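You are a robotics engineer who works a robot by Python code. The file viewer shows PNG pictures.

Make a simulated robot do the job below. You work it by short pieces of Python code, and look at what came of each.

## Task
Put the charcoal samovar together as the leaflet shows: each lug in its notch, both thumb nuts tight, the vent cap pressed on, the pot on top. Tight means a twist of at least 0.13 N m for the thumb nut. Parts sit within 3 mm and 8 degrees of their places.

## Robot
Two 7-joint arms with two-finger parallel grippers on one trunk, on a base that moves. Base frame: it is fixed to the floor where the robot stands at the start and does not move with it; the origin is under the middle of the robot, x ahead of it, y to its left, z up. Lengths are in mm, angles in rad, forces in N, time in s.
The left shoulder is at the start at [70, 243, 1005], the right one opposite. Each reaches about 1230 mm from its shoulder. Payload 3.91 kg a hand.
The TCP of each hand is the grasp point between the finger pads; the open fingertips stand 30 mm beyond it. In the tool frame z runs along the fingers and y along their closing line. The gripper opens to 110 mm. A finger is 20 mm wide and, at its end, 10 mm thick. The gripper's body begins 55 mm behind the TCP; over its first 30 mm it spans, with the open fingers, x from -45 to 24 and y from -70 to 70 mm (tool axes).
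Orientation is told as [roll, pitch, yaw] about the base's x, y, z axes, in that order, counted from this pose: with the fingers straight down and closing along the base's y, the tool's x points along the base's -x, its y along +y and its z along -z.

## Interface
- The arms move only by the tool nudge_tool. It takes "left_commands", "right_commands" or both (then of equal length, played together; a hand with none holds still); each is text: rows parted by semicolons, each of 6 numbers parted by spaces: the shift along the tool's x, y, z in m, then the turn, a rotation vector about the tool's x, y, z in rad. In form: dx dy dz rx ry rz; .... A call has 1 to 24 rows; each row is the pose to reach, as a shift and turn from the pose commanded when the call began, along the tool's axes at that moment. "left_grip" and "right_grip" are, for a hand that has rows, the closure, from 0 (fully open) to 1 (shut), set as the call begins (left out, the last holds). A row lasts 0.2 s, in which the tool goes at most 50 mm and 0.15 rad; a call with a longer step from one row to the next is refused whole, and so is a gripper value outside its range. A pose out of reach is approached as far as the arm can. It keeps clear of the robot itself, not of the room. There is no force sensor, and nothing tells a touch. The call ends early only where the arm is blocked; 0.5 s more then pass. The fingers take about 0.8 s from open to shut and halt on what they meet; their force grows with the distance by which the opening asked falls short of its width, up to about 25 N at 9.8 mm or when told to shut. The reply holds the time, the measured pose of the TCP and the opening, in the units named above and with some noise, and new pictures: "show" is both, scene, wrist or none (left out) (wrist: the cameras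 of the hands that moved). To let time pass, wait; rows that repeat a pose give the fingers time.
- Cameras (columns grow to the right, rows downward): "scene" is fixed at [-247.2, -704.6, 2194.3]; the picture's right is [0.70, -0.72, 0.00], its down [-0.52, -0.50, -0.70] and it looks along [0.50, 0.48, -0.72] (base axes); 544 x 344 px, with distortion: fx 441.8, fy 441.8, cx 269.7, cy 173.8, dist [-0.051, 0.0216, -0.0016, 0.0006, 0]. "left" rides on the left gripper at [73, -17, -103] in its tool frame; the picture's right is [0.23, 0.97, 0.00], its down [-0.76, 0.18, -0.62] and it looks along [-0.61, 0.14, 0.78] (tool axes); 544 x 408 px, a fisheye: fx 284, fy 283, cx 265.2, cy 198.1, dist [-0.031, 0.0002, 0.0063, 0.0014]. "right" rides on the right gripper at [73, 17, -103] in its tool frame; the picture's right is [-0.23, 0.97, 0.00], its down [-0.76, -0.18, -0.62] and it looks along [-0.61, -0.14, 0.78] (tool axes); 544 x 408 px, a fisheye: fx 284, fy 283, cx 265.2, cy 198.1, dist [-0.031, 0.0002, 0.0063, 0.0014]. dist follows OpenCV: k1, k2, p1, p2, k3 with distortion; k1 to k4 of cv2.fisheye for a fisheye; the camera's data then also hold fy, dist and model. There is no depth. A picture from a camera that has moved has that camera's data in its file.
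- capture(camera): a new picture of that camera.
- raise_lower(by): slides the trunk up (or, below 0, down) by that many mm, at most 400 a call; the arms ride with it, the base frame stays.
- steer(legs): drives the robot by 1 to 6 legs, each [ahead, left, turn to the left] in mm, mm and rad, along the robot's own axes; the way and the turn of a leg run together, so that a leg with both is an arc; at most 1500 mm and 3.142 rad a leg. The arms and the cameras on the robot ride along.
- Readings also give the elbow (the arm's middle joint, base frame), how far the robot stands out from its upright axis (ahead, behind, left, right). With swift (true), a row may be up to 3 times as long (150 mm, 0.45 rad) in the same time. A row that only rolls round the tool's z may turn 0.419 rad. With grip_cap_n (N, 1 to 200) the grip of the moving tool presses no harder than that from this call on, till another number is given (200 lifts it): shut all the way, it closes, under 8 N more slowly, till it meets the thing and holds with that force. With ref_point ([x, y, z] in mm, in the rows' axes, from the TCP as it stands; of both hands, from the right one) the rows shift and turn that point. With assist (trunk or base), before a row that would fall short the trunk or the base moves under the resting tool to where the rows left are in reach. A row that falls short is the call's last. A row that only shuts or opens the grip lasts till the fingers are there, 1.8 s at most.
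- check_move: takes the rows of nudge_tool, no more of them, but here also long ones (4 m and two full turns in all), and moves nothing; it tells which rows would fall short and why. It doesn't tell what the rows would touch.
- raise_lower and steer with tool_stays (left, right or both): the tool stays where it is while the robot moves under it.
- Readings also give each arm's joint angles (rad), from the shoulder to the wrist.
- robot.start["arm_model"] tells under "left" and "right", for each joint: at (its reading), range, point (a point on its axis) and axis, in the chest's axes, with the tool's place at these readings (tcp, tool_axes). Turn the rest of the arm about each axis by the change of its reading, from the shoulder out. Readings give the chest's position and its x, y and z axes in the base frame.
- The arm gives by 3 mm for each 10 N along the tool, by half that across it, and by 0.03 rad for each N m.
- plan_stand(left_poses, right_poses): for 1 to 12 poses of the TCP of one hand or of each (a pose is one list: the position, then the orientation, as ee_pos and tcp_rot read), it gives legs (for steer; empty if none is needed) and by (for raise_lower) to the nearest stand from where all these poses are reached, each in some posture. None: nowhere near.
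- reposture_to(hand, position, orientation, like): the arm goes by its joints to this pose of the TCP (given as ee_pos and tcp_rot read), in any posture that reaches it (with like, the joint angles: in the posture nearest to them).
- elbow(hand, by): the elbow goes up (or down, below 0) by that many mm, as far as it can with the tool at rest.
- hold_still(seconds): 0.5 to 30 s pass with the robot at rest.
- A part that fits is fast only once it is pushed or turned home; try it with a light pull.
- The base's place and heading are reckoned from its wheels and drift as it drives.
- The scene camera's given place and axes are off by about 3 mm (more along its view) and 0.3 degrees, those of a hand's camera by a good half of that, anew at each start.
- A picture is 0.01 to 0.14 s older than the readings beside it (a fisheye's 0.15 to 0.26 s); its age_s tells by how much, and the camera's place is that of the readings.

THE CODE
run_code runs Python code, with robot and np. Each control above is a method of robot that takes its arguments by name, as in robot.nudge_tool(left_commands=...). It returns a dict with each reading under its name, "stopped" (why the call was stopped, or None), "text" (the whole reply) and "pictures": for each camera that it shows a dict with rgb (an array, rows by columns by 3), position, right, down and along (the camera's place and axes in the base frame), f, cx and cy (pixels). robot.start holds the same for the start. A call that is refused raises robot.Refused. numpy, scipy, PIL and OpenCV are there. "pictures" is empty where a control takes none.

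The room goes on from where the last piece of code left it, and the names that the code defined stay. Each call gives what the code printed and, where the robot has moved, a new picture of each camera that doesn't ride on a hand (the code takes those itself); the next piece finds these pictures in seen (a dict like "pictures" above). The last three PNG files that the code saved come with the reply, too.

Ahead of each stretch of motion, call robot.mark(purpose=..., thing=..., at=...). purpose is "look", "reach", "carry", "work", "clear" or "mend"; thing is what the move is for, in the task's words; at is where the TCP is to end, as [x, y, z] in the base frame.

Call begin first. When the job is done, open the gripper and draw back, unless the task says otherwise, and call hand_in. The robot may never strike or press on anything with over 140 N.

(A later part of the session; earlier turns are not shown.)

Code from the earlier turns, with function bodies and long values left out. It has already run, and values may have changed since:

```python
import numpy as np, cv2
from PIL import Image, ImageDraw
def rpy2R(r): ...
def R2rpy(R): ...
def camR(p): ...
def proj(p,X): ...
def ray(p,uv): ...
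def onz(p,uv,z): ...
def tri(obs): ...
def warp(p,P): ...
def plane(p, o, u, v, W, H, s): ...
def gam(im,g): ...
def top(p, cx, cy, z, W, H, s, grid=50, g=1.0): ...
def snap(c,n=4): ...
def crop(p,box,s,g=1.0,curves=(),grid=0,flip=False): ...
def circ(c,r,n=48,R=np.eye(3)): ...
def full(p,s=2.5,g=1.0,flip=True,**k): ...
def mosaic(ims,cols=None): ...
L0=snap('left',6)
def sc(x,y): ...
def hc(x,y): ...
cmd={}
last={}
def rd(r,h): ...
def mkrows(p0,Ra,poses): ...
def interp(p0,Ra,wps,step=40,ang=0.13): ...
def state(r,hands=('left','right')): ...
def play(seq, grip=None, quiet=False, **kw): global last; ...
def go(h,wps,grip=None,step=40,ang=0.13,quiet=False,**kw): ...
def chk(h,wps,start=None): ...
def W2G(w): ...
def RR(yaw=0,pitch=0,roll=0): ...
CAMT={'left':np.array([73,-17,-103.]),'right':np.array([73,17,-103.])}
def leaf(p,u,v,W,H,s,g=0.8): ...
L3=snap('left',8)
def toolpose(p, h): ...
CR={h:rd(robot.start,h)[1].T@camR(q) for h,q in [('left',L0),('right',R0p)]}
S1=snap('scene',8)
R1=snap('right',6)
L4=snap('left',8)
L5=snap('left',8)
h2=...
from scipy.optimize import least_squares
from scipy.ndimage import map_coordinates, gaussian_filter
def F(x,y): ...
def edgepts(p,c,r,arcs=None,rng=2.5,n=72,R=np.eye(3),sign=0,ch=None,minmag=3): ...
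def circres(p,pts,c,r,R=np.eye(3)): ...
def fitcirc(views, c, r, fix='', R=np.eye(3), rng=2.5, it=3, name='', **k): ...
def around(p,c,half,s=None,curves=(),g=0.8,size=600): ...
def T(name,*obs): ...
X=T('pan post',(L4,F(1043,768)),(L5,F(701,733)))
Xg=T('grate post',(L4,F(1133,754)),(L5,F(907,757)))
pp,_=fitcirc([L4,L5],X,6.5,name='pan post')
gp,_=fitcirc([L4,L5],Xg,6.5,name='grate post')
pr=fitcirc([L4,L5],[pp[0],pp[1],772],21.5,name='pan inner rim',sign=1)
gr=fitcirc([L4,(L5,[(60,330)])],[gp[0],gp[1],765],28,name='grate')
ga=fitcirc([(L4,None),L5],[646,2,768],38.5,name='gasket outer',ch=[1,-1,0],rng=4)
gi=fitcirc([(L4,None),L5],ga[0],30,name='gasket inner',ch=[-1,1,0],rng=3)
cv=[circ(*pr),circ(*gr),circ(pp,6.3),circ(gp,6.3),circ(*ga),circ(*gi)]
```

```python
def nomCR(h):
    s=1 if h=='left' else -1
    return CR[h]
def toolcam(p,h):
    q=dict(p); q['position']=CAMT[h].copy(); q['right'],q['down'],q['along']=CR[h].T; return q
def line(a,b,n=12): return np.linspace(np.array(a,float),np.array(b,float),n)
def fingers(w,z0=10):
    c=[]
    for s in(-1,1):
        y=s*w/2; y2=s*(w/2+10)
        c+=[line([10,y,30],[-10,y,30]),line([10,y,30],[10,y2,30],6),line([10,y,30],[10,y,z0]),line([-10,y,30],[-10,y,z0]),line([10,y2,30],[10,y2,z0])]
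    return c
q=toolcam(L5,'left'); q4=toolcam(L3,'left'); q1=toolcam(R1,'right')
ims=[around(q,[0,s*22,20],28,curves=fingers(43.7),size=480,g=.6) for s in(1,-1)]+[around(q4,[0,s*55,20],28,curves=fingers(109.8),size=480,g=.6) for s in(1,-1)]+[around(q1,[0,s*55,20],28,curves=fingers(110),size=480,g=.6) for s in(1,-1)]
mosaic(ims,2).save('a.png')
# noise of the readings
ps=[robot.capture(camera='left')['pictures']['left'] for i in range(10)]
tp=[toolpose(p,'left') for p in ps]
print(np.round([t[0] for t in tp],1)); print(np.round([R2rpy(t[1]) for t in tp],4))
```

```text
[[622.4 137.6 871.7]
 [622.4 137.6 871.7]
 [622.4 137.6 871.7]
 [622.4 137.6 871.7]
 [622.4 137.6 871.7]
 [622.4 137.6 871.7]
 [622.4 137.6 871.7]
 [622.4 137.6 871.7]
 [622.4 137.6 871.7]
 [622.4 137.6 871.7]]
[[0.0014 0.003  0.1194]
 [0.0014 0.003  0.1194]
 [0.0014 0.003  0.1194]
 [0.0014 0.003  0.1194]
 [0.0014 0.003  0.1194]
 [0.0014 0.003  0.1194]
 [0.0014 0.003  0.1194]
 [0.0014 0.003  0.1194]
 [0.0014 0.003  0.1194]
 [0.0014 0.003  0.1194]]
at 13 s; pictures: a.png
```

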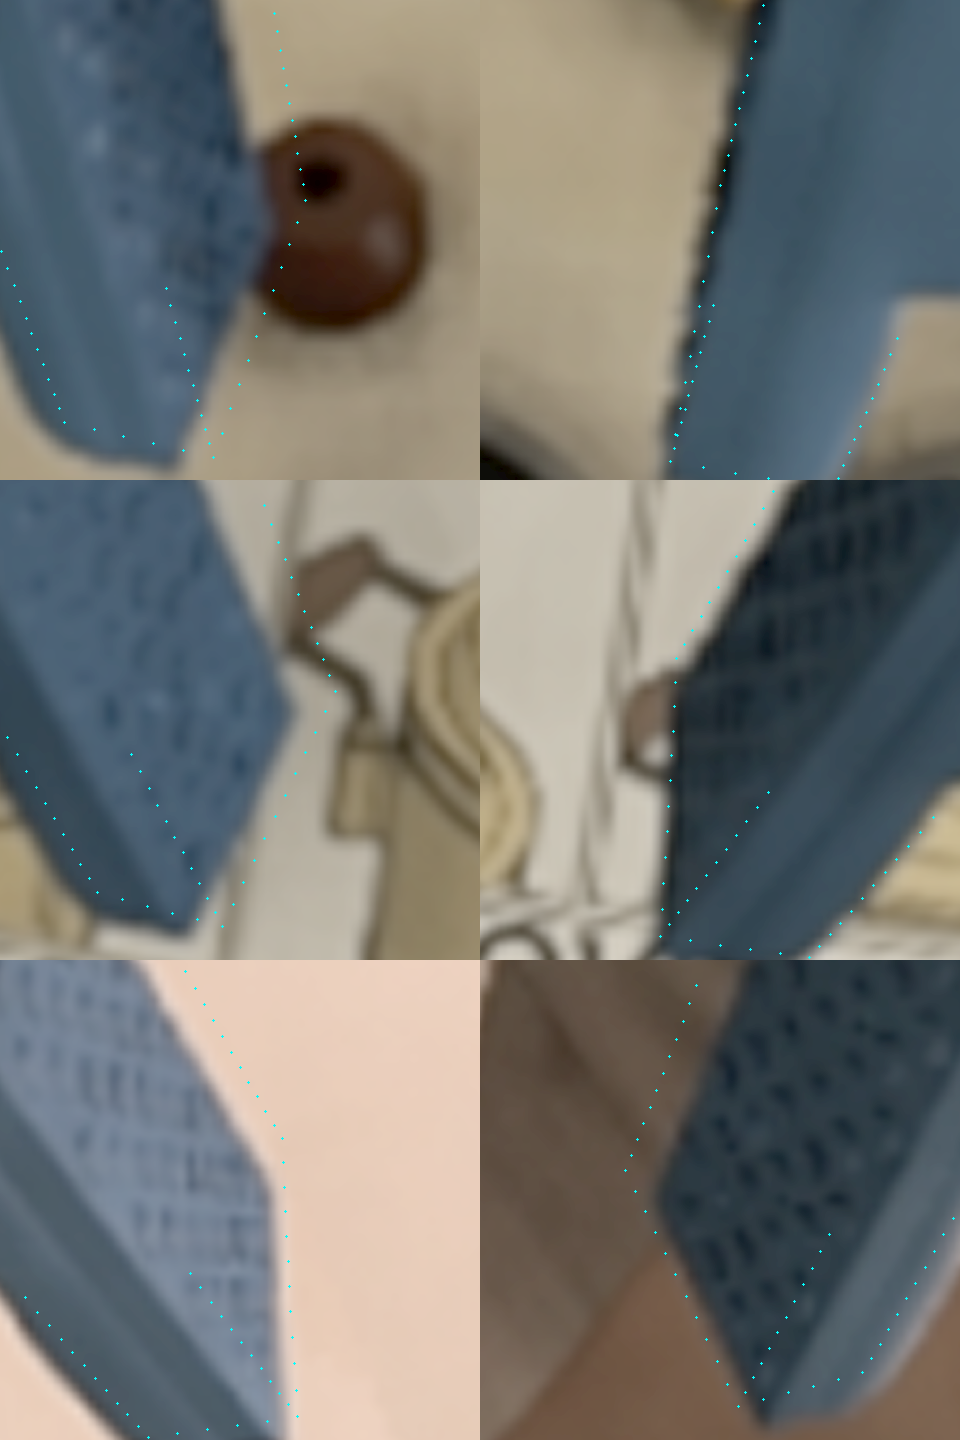

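```python
q=toolcam(L5,'left')
# rectify on the plane x=+10 (the fingers' near side)
im=Image.fromarray(gam(plane(q,[10,0,-10],[0,-1,0],[0,0,1],130,100,8),.6)); d=ImageDraw.Draw(im)
for y in range(-60,61,10):
    d.text(((65-y)*8-6,2),str(y),fill=(0,255,255))
    for z in range(-50,41,10):
        c,r_=(65-y)*8,(z+60)*8; d.line([c-3,r_,c+3,r_],fill=(0,255,255)); d.line([c,r_-3,c,r_+3],fill=(0,255,255))
for z in range(-50,41,10): d.text((2,(z+60)*8-5),str(z),fill=(0,255,255))
im.save('a.png')
c0=T('neck',(L5,F(88,352)),(S1,sc(353,437)))
mosaic([around(L5,c0,35),around(L4,c0,35),around(S1,c0,18),around(L0,[670,485,770],70)],2).save('b.png')
```

```text
neck [664.7 495.4 829.8] [(-0.9, 2.6), (-0.5, 0.6)]
at 13 s; pictures: a.png, b.png
```

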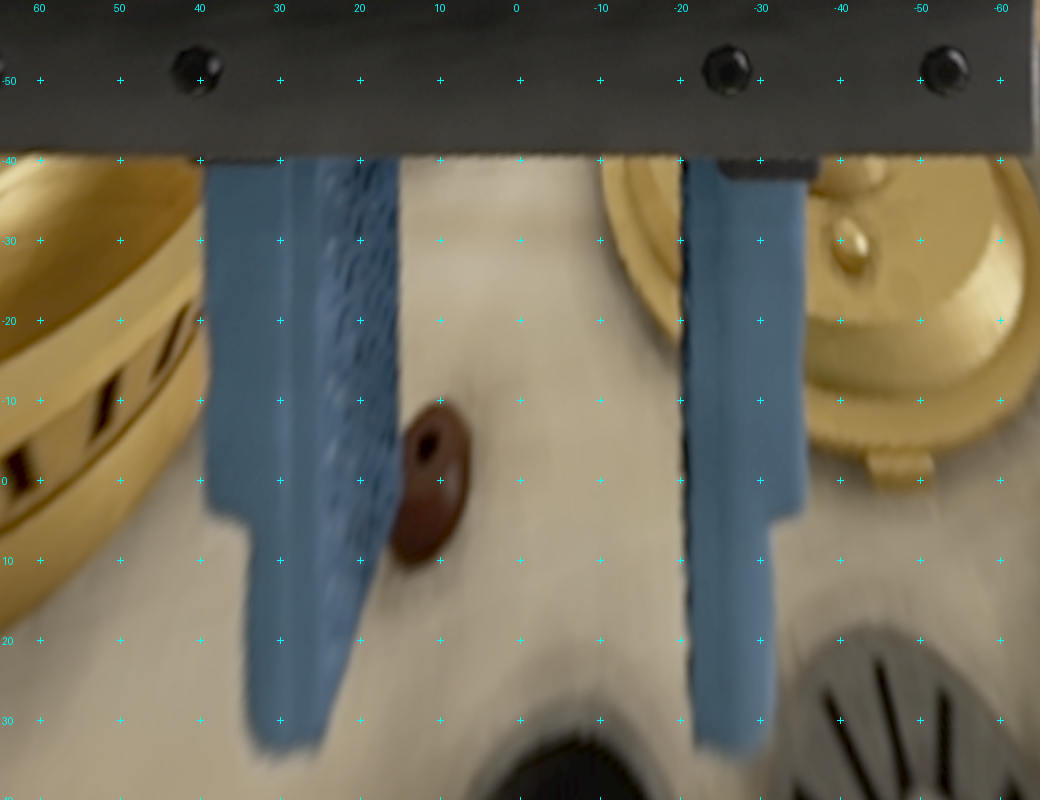

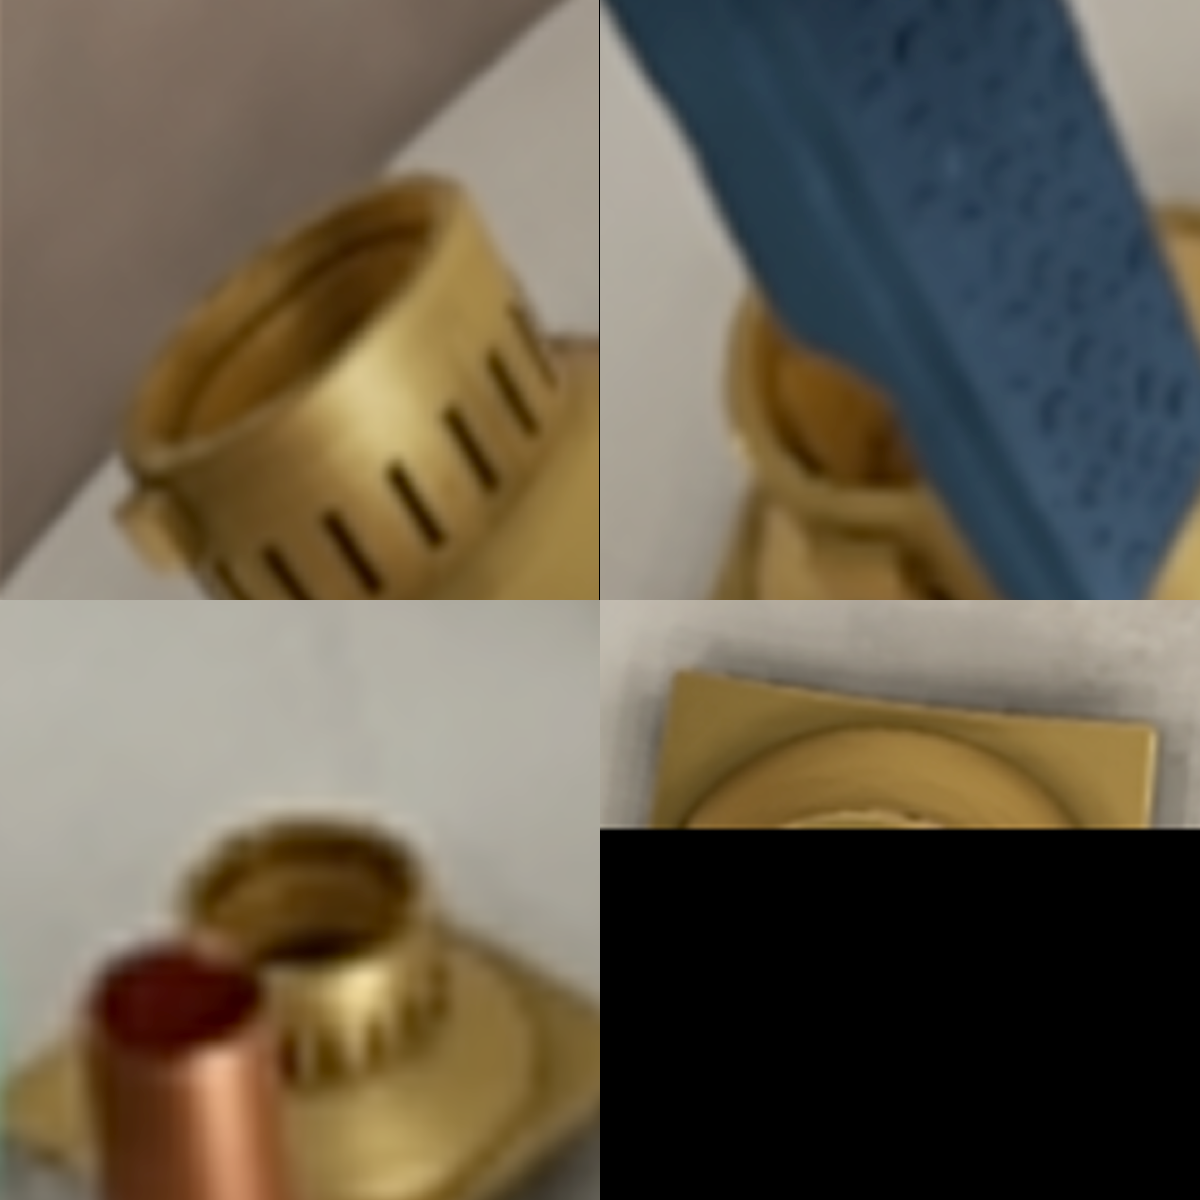

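```python
h3=r'''
def sync(h,p=None,rot=True):
    P,R=toolpose(p,h) if p is not None else rd(last,h)
    cmd[h]=(P.copy(),R.copy() if rot else cmd[h][1])
def grip(h,g,**kw):
    return play({h:[cmd[h]]},{h:g},**kw)
def mark(purpose,thing,at): robot.mark(purpose=purpose,thing=thing,at=[float(round(v,1)) for v in at])
def V(*a): return np.array(a,float)
def intool(p,h,X):
    P,R=toolpose(p,h); return (np.asarray(X)-P)@R
'''
open('h3.py','w').write(h3); exec(h3)
sync('left',L5)
Rg=RR(yaw=0.12)
mark('reach','ash pan',[623,135.7,803])
go('left',[([623,135.7,822],Rg,25),([623,135.7,803],Rg,10)],grip=W2G(28))
L6=snap('left',4)
print(toolpose(L6,'left')[0])
a=fitcirc([L5,L6,L4],pp,6,name='post')
a=fitcirc([L6],pp,6,fix='z',name='post6')
around(L6,pp,80,curves=[circ(pp,6),circ(*pr)],size=800,g=.6).save('a.png')
```

```text
left pos [622.5 133.3 803.7] rpy [0.001 0.003 0.119] w 27.8 | dev [-0.5 -2.4  0.7] [ 0.001  0.003 -0.001] | q [ 0.99  0.77 -1.36  2.06  1.1  -1.57  1.36] elb [ 418.  594. 1014.]
t 14.3 chest [12.7, -1.0, 1233.6] stopped None
[623.90585167 132.88927493 803.5335361 ]
post c [624.  135.4 784.8] r 6.1 n [55, 72, 72] res 0.19
post6 c [623.  135.  786.4] r 6.0 n [72] res 0.10
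at 14 s; pictures: scene, a.png
```

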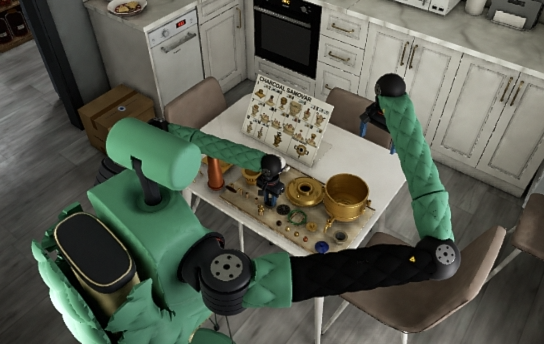

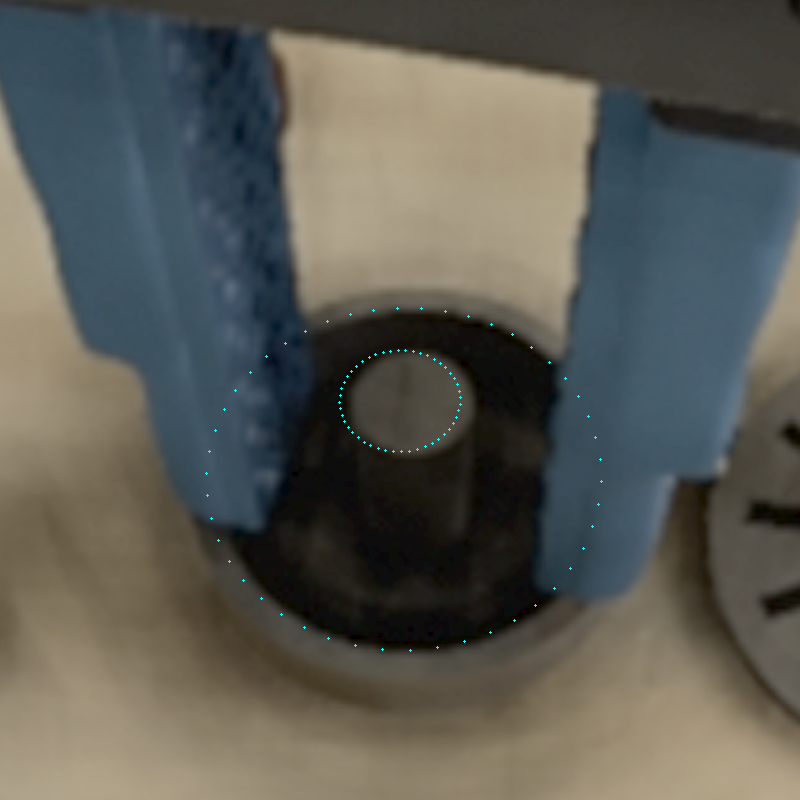

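```python
grip('left',1)
mark('carry','ash pan',[664,493,900])
go('left',[([624,136,850],Rg,25),([640,220,915],Rg,45),([660,420,915],Rg,48),([664,493,900],Rg,30)])
L7=snap('left',6)
print(toolpose(L7,'left')[0])
full(L7,g=.7).save('a.png')
around(L7,[664,493,830],80,size=1000,g=.7).save('b.png')
```

```text
left pos [621.5 133.9 804.3] rpy [-0.005 -0.002  0.121] w 10.5 | dev [-1.5 -1.8  1.3] [-0.005 -0.003  0.001] | q [ 0.98  0.78 -1.36  2.06  1.1  -1.57  1.36] elb [ 416.  596. 1013.]
t 14.8 chest [12.6, -0.9, 1233.6] stopped None
left pos [661.1 490.2 900.1] rpy [ 0.003 -0.002  0.119] w 10.5 | dev [-2.9 -2.8  0.1] [ 0.003 -0.002 -0.001] | q [ 1.01  1.29 -1.2   1.95  1.36 -1.47  0.75] elb [ 231.  752. 1150.]
t 18.0 chest [11.1, 3.0, 1236.3] stopped None
[663.13237132 491.25058653 899.59039297]
at 18 s; pictures: scene, a.png, b.png
```

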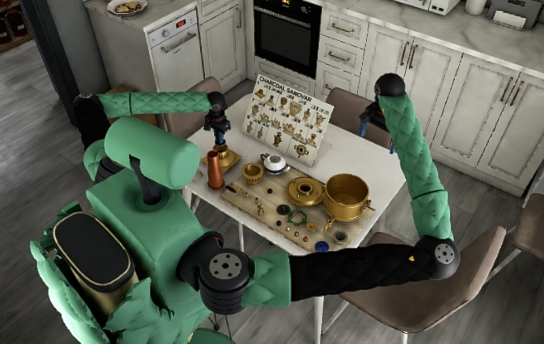

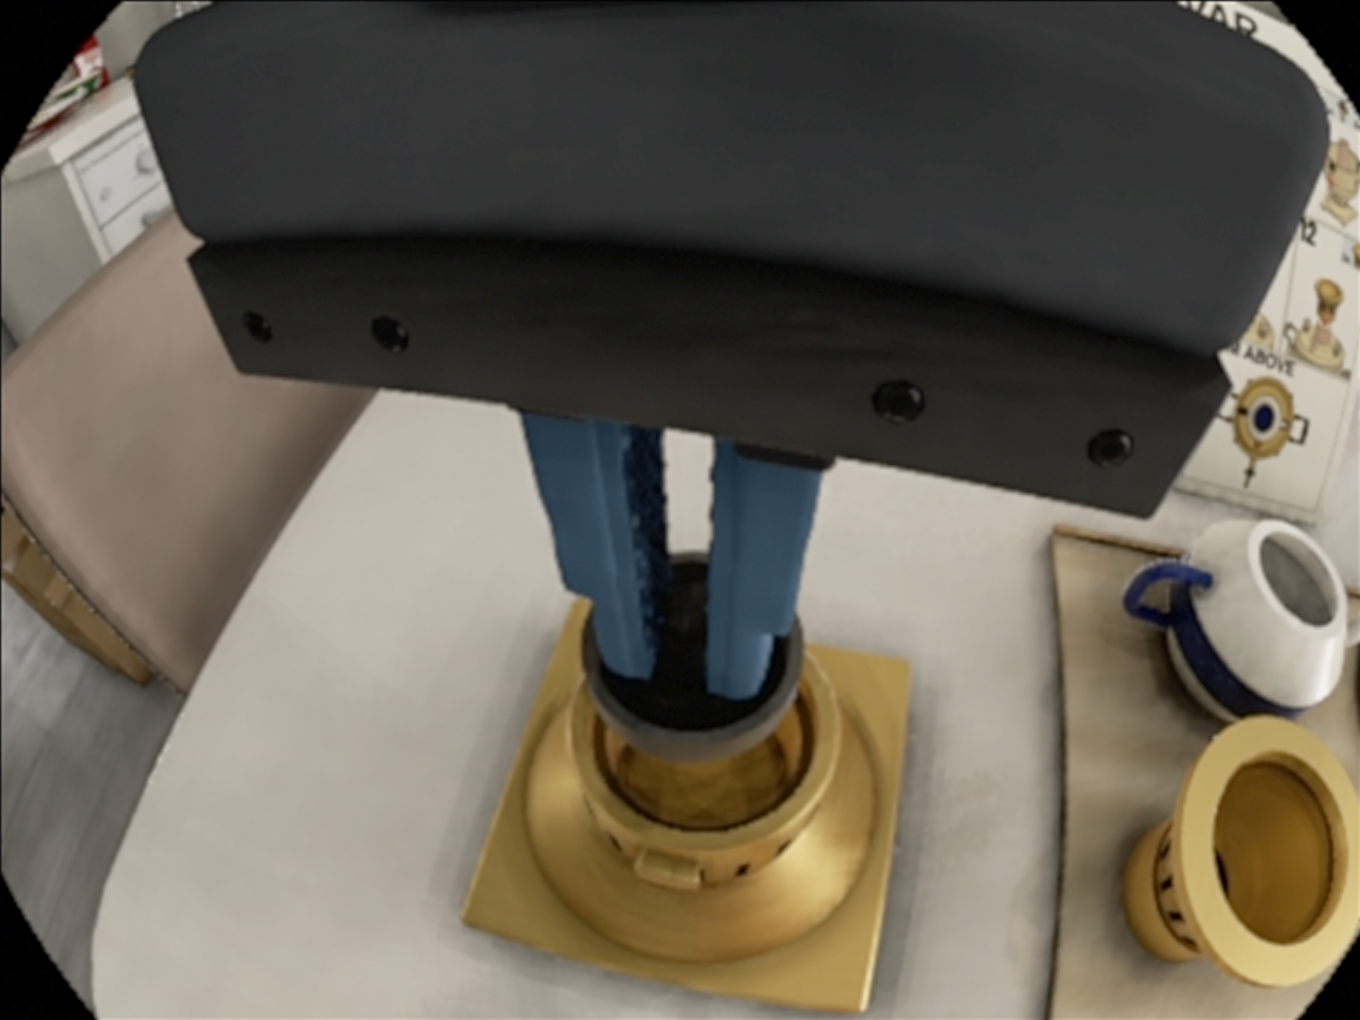

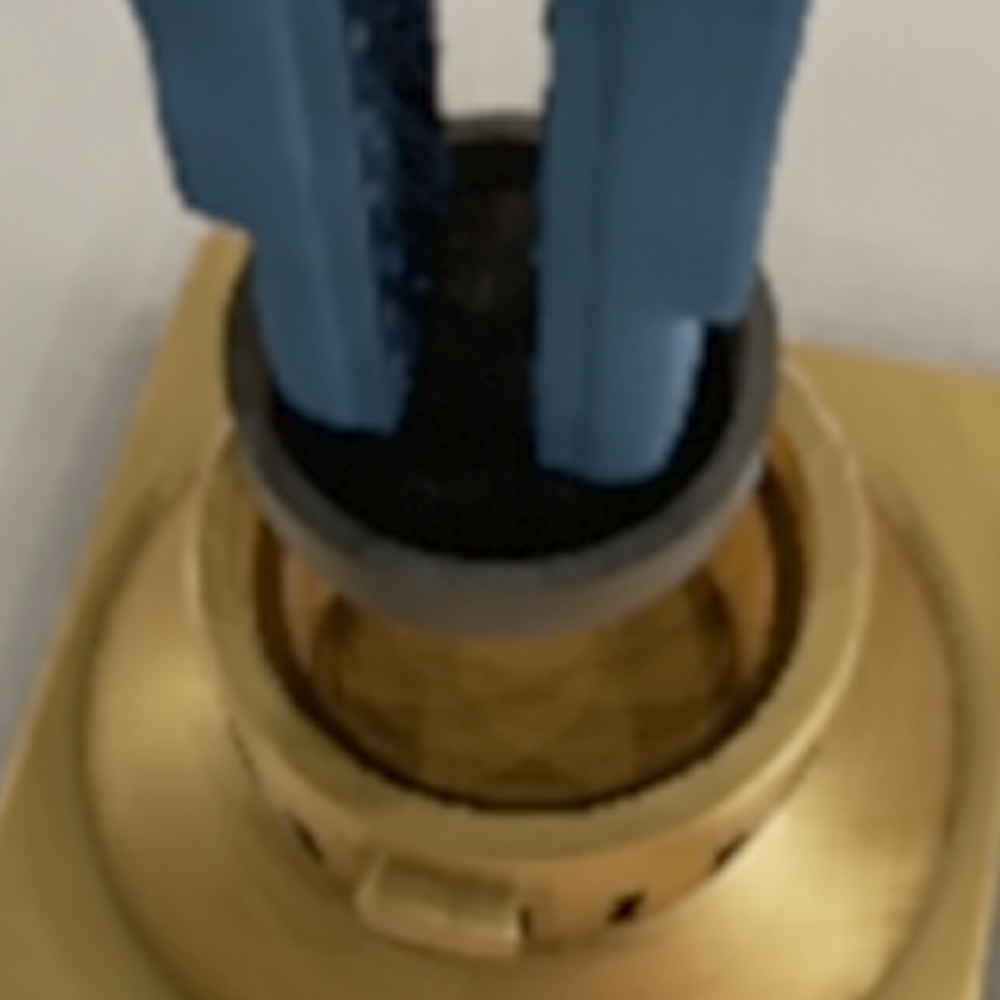

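```python
c1=T('corner FR',(L4,F(508,715)),(L5,F(137,545)),(L7,F(867,1010)))
c2=T('corner FL',(L4,F(301,678)),(L5,F(27,503)),(L7,F(462,917)))
c3=T('corner BR',(L4,F(555,505)),(L0,hc(567,58)),(L7,F(910,659)))
zc=770.5
cs=[onz(L7,F(*u),zc) for u in [(867,1010),(462,917),(910,659)]]
print(np.round(cs,1),'centre',(cs[1]+cs[2])/2,'yaw',np.arctan2(-(cs[1]-cs[0])[0],(cs[1]-cs[0])[1]),np.arctan2((cs[2]-cs[0])[1],(cs[2]-cs[0])[0]))
cc=(cs[1]+cs[2])/2
dome=fitcirc([(L7,[(60,310)])],cc,60,fix='z',name='dome',rng=3)
def AR(p,c,half,size,x,y):
    u=proj(p,np.array(c,float)); s=size/(2*half)
    return u+half-(np.array([x,y])+.5)/s if p['model']=='fisheye' else u-half+(np.array([x,y])+.5)/s
def fitpts(p,pts,c,r,fix):
    x=np.array(list(c)+[r],float); free=[i for i,s in enumerate('xyzr') if s not in fix]
    def f(z):
        y=x.copy(); y[free]=z; return circres(p,np.array(pts),y[:3],y[3])
    s=least_squares(f,x[free]); x[free]=s.x; print(np.round(x,1),np.round(s.fun,1)); return x[:3],x[3]
A=lambda x,y:AR(L7,[664,493,830],80,1000,x,y)
ro=fitpts(L7,[A(186,560),A(215,440),A(868,560),A(850,450),A(790,360),A(530,862),A(300,780),A(790,740)],[dome[0][0],dome[0][1],830],35,'xy')
ro=fitcirc([(L7,[(50,130),(230,320)]),(L5,[(20,170)])],ro[0],ro[1],name='neck outer',rng=2)
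P7,R7=toolpose(L7,'left')
pn=fitcirc([(L7,[(70,290)])],P7+R7@V(0,0,31),21.4,fix='r',name='pan in hand',sign=1,rng=3)
print(intool(L7,'left',pn[0]))
pn2=fitcirc([(L7,[(70,290)])],P7+R7@V(0,0,31.2),21.4,fix='z',name='pan in hand',sign=1,rng=3)
print(intool(L7,'left',pn2[0]))
around(L7,[664,493,830],100,size=1000,g=.7,curves=[circ(*ro),circ(*dome),circ(*pn),circ([ro[0][0],ro[0][1],790],26),circ(ro[0],29.5)]).save('a.png')
```

```text
corner FR [603.4 411.8 768.2] [(1.0, 0.3), (-0.3, -0.6), (-1.2, 0.3)]
corner FL [586.3 544.8 767.9] [(0.8, 0.6), (-0.3, -0.3), (-0.8, -0.8)]
corner BR [735.2 429.4 766.8] [(0.6, -0.4), (-0.1, 0.7), (-0.9, -0.2)]
[[602.9 413.3 770.5]
 [586.7 544.9 770.5]
 [732.9 430.8 770.5]] centre [659.81971073 487.82909716 770.5       ] yaw 0.12211517613636064 0.13388491828847462
dome c [657.5 488.3 770.5] r 58.5 n [41] res 0.41
[657.5 488.3 839.6  33.9] [ 0.8  1.6 -1.1 -1.1 -0.3 -0.4  0.6 -0. ]
neck outer c [638.5 481.4 885.8] r 23.8 n [19] res 0.10
pan in hand c [663.2 492.4 867.2] r 21.4 n [34] res 0.11
[-0.10383466  0.99413022 32.44293214]
pan in hand c [662.5 492.1 868.4] r 21.2 n [34] res 0.11
[ 0.58228791  0.82667973 31.2017461 ]
at 18 s; pictures: a.png
```

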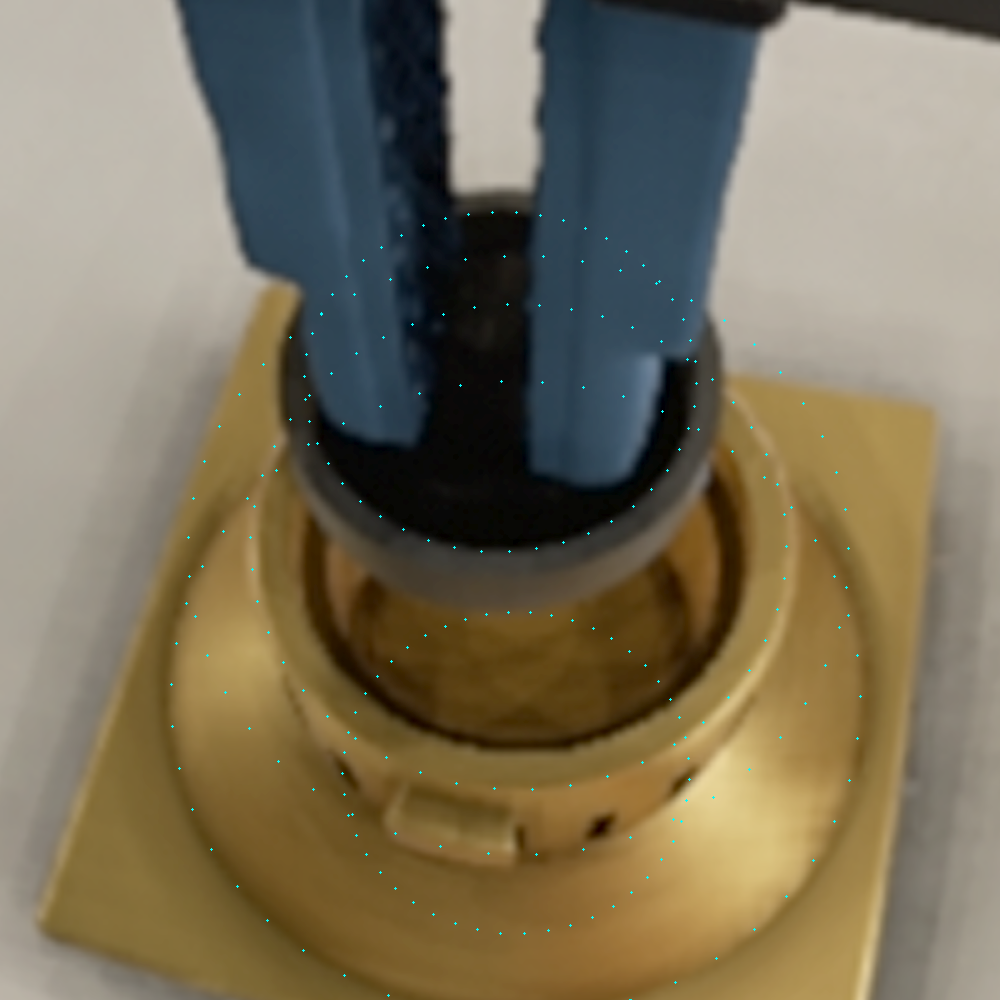

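```python
def fitmulti(obs,c,r,fix='',name='',R=np.eye(3)):
    x=np.array(list(c)+[r],float); free=[i for i,s in enumerate('xyzr') if s not in fix]
    def f(z):
        y=x.copy(); y[free]=z; return np.concatenate([circres(p,np.array(pts),y[:3],y[3],R) for p,pts in obs])
    s=least_squares(f,x[free],loss='soft_l1',f_scale=.5); x[free]=s.x; print(name,np.round(x,1),np.round(s.fun,1)); return x[:3],x[3]
B=lambda x,y:AR(L5,c0,35,600,x,y); C=lambda x,y:AR(L4,c0,35,600,x-600,y)
o7=[A(186,560),A(215,440),A(868,560),A(850,450),A(790,360),A(530,862),A(300,780),A(790,740)]
ro=fitmulti([(L7,o7),(L5,[B(120,440),B(200,320),B(300,238),B(420,175),B(462,190),B(160,480),B(300,405),B(420,290)]),(L4,[C(727,370),C(745,290),C(745,460),C(850,527)])],[660,488,835],35,name='neck outer')
zn=ro[0][2]
ro7=fitmulti([(L7,o7)],ro[0],35,'z','neck outer L7')
ri7=fitcirc([(L7,[(95,265)])],ro7[0],29.5,fix='z',name='inner',sign=1,rng=3)
zc=768
cs=[onz(L7,F(*u),zc) for u in [(867,1010),(462,917),(910,659)]]
print('centre',(cs[1]+cs[2])/2, np.linalg.norm(cs[0]-cs[1]),np.linalg.norm(cs[0]-cs[2]))
dome=fitcirc([(L7,[(60,310)])],(cs[1]+cs[2])/2,60,fix='z',name='dome',rng=3)
fl=fitmulti([(L7,[A(312,620),A(735,640),A(340,710),A(700,730),A(720,580)])],[ro7[0][0],ro7[0][1],790],26,'xy','floor')
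le=fitmulti([(L7,[A(278,590),A(778,590),A(765,510),A(745,700)])],[ro7[0][0],ro7[0][1],828],26,'xyz','ledge')
print('lug',[np.round(onz(L7,A(*u),zn-8),1) for u in [(378,858),(515,882),(358,900),(520,935)]])
around(L7,[664,493,830],100,size=1000,g=.7,curves=[circ(*ro7),circ(*dome),circ(*ri7),circ(*fl)]).save('a.png')
```

```text
neck outer [660.8 488.6 831.   35.4] [-0.8  0.  -0.3 -0.6 -0.1 -0.2 -0.   0.9 -0.7  0.6  1.   0.3  1.1 -0.7
  0.4  0.8  0.7  0.2  0.6  0.5]
neck outer L7 [661.  488.7 831.   35.5] [-0.4  0.4 -0.2 -0.4  0.2 -0.2  0.1  0.9]
inner c [659.5 488.  831. ] r 29.3 n [34] res 0.22
centre [660.54545147 488.07089424 768.        ] 133.99381752830985 132.66211070734744
dome c [659.3 488.6 768. ] r 59.1 n [40] res 0.41
floor [661.  488.7 803.3  24.5] [-1.2 -0.3  0.1  0.2  1.1]
ledge [661.  488.7 828.   26.8] [ 0.  -0.   1.7 -2.6]
lug [array([624.1, 491.5, 823. ]), array([626.6, 477.7, 823. ]), array([619.2, 491.7, 823. ]), array([621.4, 475.3, 823. ])]
at 18 s; pictures: a.png
```

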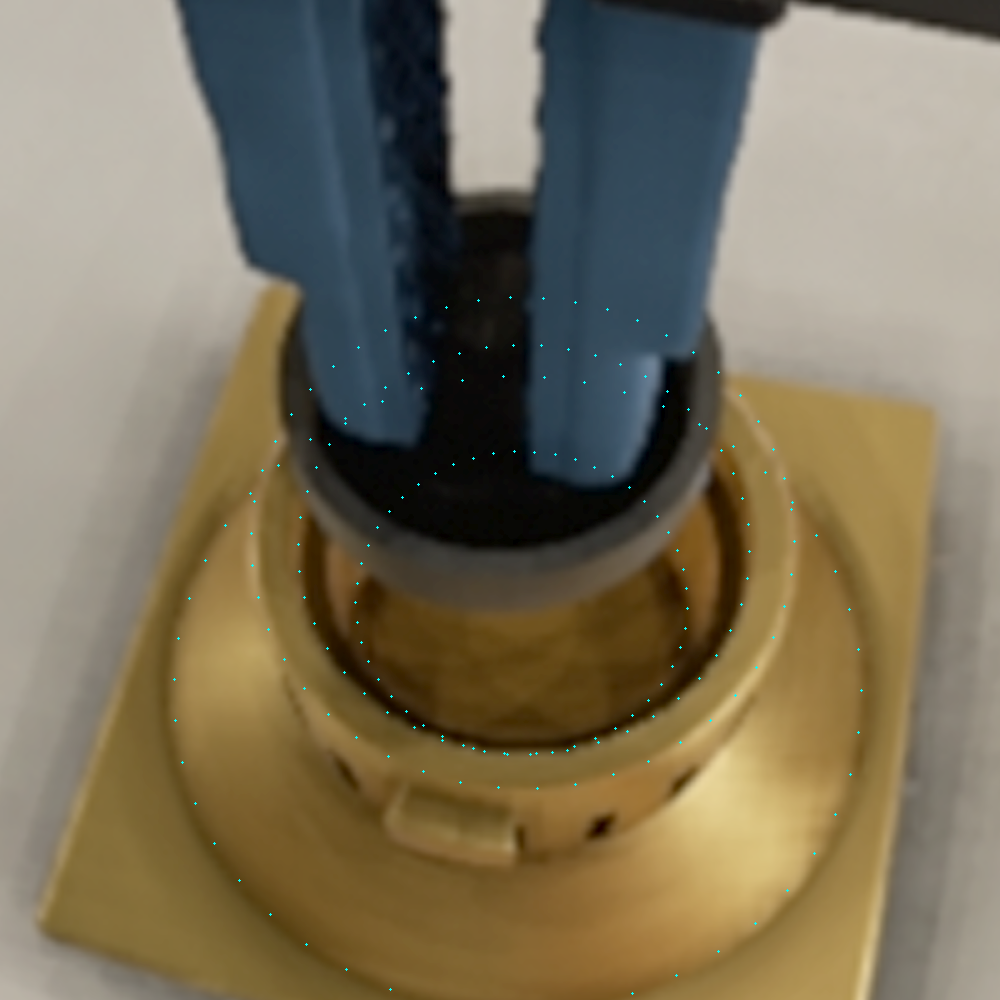

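```python
sync('left',L7,rot=False)
ST=V(660.3,488.4)
off=V(663.0,492.3)-P7[:2]
t=V(*(ST-off),880)
mark('carry','ash pan',[t[0],t[1],842])
go('left',[(t,Rg,10)])
L8=snap('left',4); P8,R8=toolpose(L8,'left'); print(P8)
pn=fitcirc([(L8,[(70,290)])],P8+R8@V(0,1,32),21.4,fix='z',name='pan in hand',sign=1,rng=3)
dome=fitcirc([(L8,[(60,310)])],dome[0],59,fix='z',name='dome',rng=3)
ri=fitcirc([(L8,[(105,255)])],ri7[0],29.3,fix='zr',name='inner',sign=1,rng=3)
around(L8,[664,493,830],100,size=1000,g=.7,curves=[circ(*ro7),circ(*dome),circ(*ri),circ(*pn),circ(pn[0]-[0,0,14],24.5)]).save('a.png')
```

```text
left pos [658.5 487.1 881.1] rpy [ 0.003 -0.001  0.119] w 10.5 | dev [-1.9 -0.3  1.1] [ 0.003 -0.001 -0.001] | q [ 0.99  1.28 -1.2   1.94  1.34 -1.44  0.76] elb [ 235.  751. 1146.]
t 19.0 chest [11.2, 2.9, 1236.3] stopped None
[660.93453778 486.55932291 881.15063182]
pan in hand c [660.9 487.7 849.2] r 21.5 n [36] res 0.12
dome c [658.9 488.9 768. ] r 59.7 n [41] res 0.39
inner c [659.8 488.9 831. ] r 29.3 n [30] res 0.30
at 19 s; pictures: scene, a.png
```

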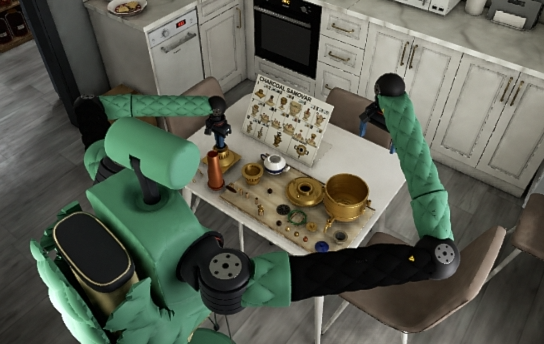

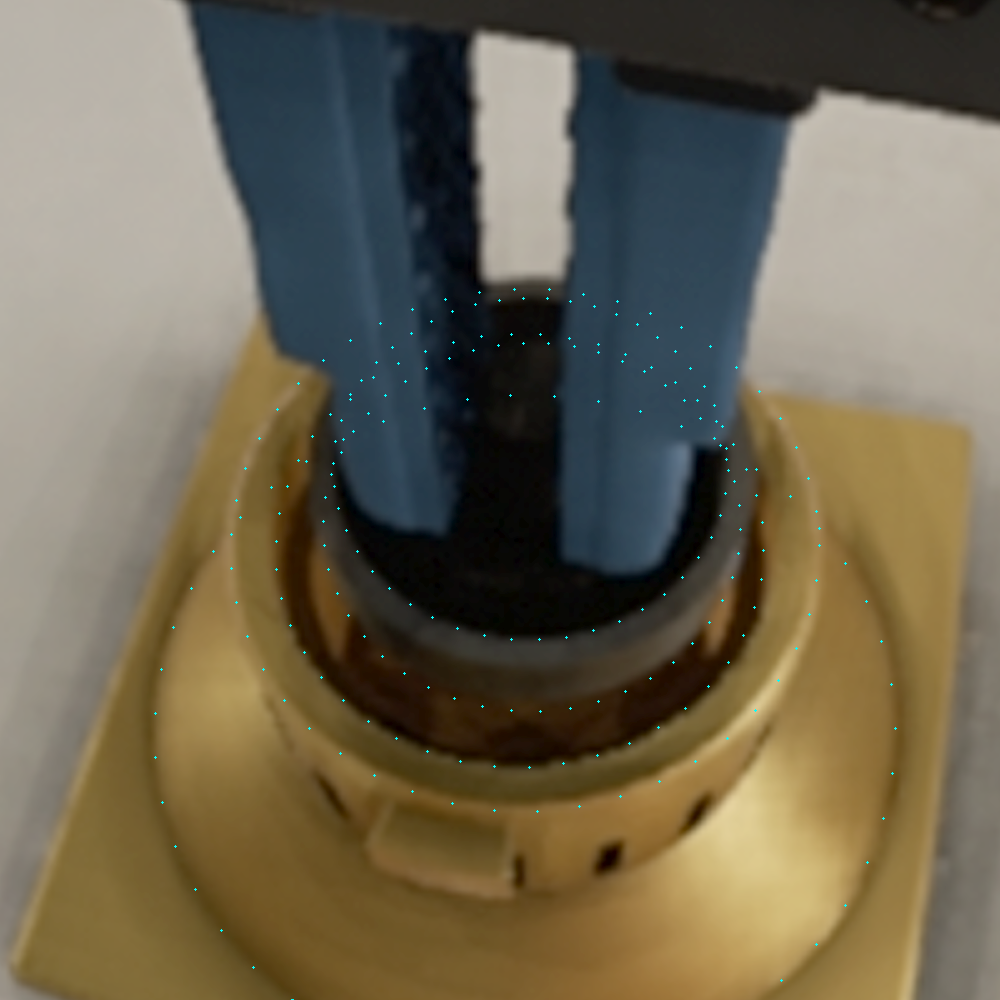

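```python
t=cmd['left'][0]+V(-0.8,1.1,0)
go('left',[([t[0],t[1],876],None,5),([t[0],t[1],850],None,8),([t[0],t[1],842],None,4)])
L9=snap('left',4); P9,R9=toolpose(L9,'left'); print(P9)
pn=fitcirc([(L9,[(70,120),(240,290)])],P9+R9@V(0,1,32),21.4,fix='z',name='pan in hand',sign=1,rng=3)
dome=fitcirc([(L9,[(60,310)])],dome[0],59,fix='z',name='dome',rng=3)
around(L9,[664,493,820],100,size=1000,g=.6,curves=[circ(*ro7),circ(*dome),circ(P9+R9@V(0,1,32),21.4)]).save('a.png')
```

```text
left pos [658.4 488.9 843.9] rpy [ 0.004 -0.001  0.119] w 10.5 | dev [-1.2  0.4  1.9] [ 0.004 -0.001 -0.001] | q [ 1.    1.28 -1.27  1.92  1.32 -1.39  0.76] elb [ 234.  749. 1139.]
t 20.5 chest [10.7, 1.7, 1232.2] stopped None
[660.47853134 487.12947074 846.20471747]
pan in hand c [661.5 479.  814.2] r 15.8 n [6] res 0.21
dome c [662.1 489.5 768. ] r 59.7 n [48] res 0.39
at 21 s; pictures: scene, a.png
```

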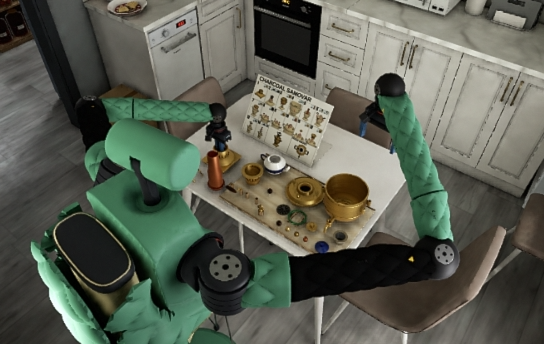

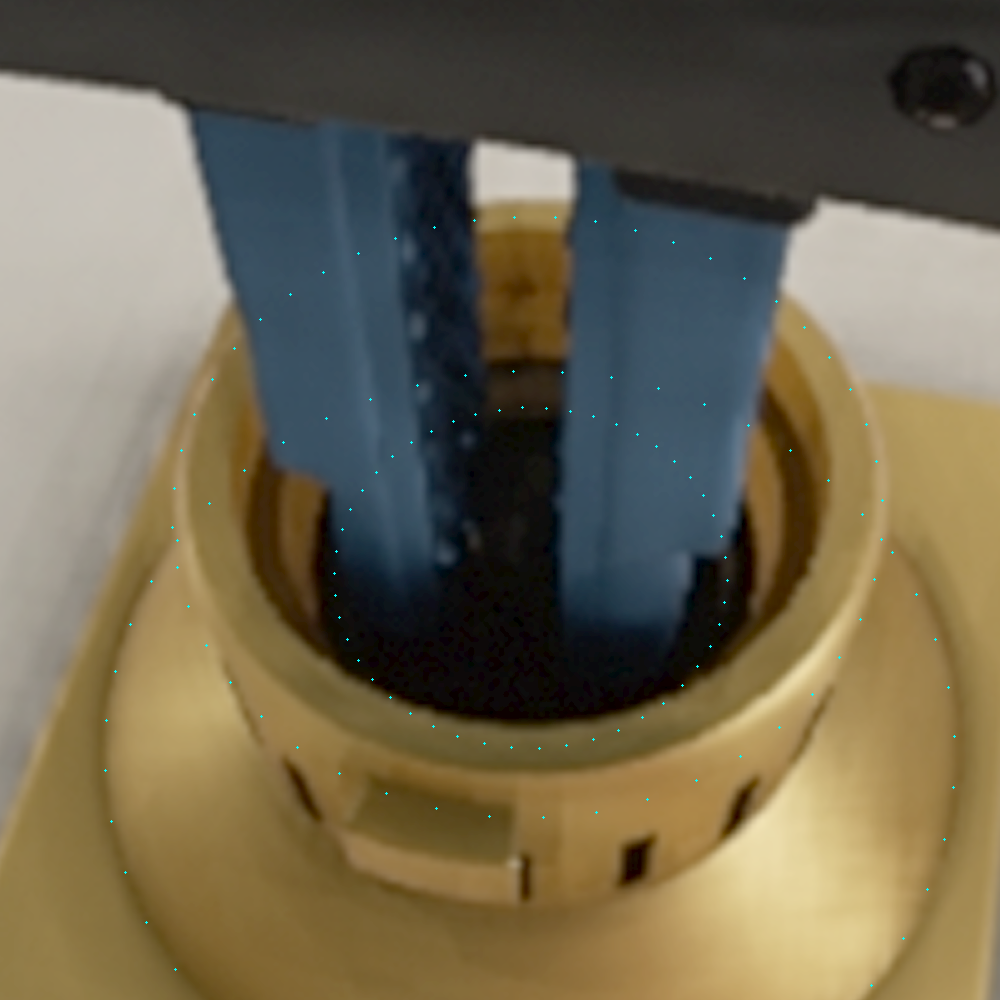

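```python
for i in range(4):
    r=robot.hold_still(seconds=0.5)
    p=robot.capture(camera='left')['pictures']['left']; P,R=toolpose(p,'left')
    print(r['clock'],r['left_ee_pos'],r['left_tcp_rot'],np.round(P,1),np.round(R2rpy(R),4),r['chest position'],r['left_joint angles'],p['age_s'])
    dome=fitcirc([(p,[(60,310)])],dome[0],59,fix='z',name='dome',rng=3)
    print('  in tool',np.round(intool(p,'left',dome[0]),2))
print(cmd['left'][0])
```

```text
21.0 [658.4, 488.9, 843.8] [0.003, 0.001, 0.119] [660.6 487.3 846.2] [0.0036 0.0007 0.1183] [10.6, 1.6, 1232.1] [0.995, 1.278, -1.267, 1.922, 1.323, -1.389, 0.761] 0.176
dome c [662.9 489.7 768. ] r 60.3 n [36] res 0.35
  in tool [-2.63  1.89 78.22]
21.5 [658.4, 488.9, 843.8] [0.003, 0.001, 0.119] [660.6 487.3 846.1] [0.0036 0.0007 0.1183] [10.6, 1.6, 1232.1] [0.995, 1.278, -1.267, 1.922, 1.323, -1.389, 0.761] 0.187
dome c [664.8 490.4 768. ] r 60.2 n [41] res 0.22
  in tool [-4.63  2.35 78.11]
22.0 [658.4, 488.9, 843.8] [0.003, 0.001, 0.119] [660.6 487.3 846.1] [0.0037 0.0008 0.1184] [10.6, 1.6, 1232.1] [0.995, 1.278, -1.267, 1.922, 1.323, -1.389, 0.761] 0.163
dome c [664.8 490.3 768. ] r 60.2 n [42] res 0.21
  in tool [-4.61  2.26 78.11]
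22.6 [658.4, 488.9, 843.8] [0.003, 0.001, 0.119] [660.6 487.3 846.1] [0.0037 0.0008 0.1184] [10.6, 1.6, 1232.1] [0.995, 1.278, -1.267, 1.922, 1.323, -1.389, 0.761] 0.174
dome c [664.9 490.4 768. ] r 60.2 n [39] res 0.32
  in tool [-4.7   2.32 78.11]
[659.63237132 488.45058653 842.        ]
at 23 s; pictures: scene
```

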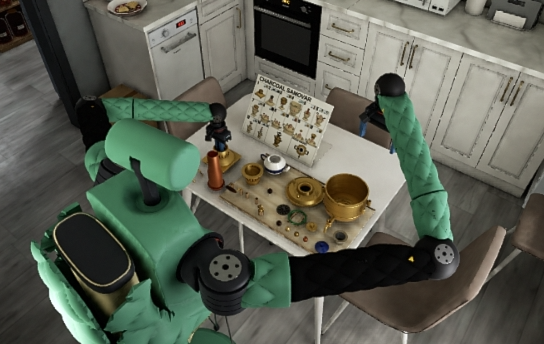

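```python
A9=lambda x,y:AR(L9,[664,493,820],100,1000,x,y)
o9=[A9(181,480),A9(200,380),A9(225,320),A9(525,200),A9(820,320),A9(887,490),A9(530,773),A9(330,720),A9(760,700)]
a=fitmulti([(L9,o9)],ro7[0],35.3,'r','outer'); print(intool(L9,'left',a[0]))
i9=[A9(228,490),A9(525,229),A9(832,480),A9(530,720),A9(330,660),A9(750,645)]
a=fitmulti([(L9,i9)],ro7[0],29.3,'r','inner'); print(intool(L9,'left',a[0]))
a=fitmulti([(L9,i9)],ro7[0],29.3,'z','inner')
l9=[A9(274,520),A9(787,500),A9(300,610),A9(760,600)]
print(intool(L8,'left',ri[0]),intool(L7,'left',ri7[0]))
```

```text
outer [664.5 489.7 832.1  35.3] [ 0.2 -0.3 -2.1  2.2  0.5 -1.5  0.1  0.3 -0. ]
[-4.24455235  2.00778488 14.16309628]
inner [662.1 488.6 835.1  29.3] [-0.7  0.8 -0.3  0.9  0.1 -0.2]
[-1.79322488  1.27011949 11.06799456]
inner [664.7 489.7 831.   30.4] [-0.7  0.8 -0.3  0.9  0.1 -0.2]
[ 0.87940189  2.2747082  50.17931558] [ 4.12279465 -3.01632504 68.59271841]
at 23 s; pictures: none, as the robot has not moved
```

```python
ims=[top(p,680,440,768,260,240,2.8,grid=20,g=.7) for p in (L7,L8,L9)]
ims+=[top(p,760,330,758,260,240,2.8,grid=20,g=.7) for p in (L7,L8,L9)]
mosaic(ims,3).save('a.png')
```

```text
at 23 s; pictures: none, as the robot has not moved
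```

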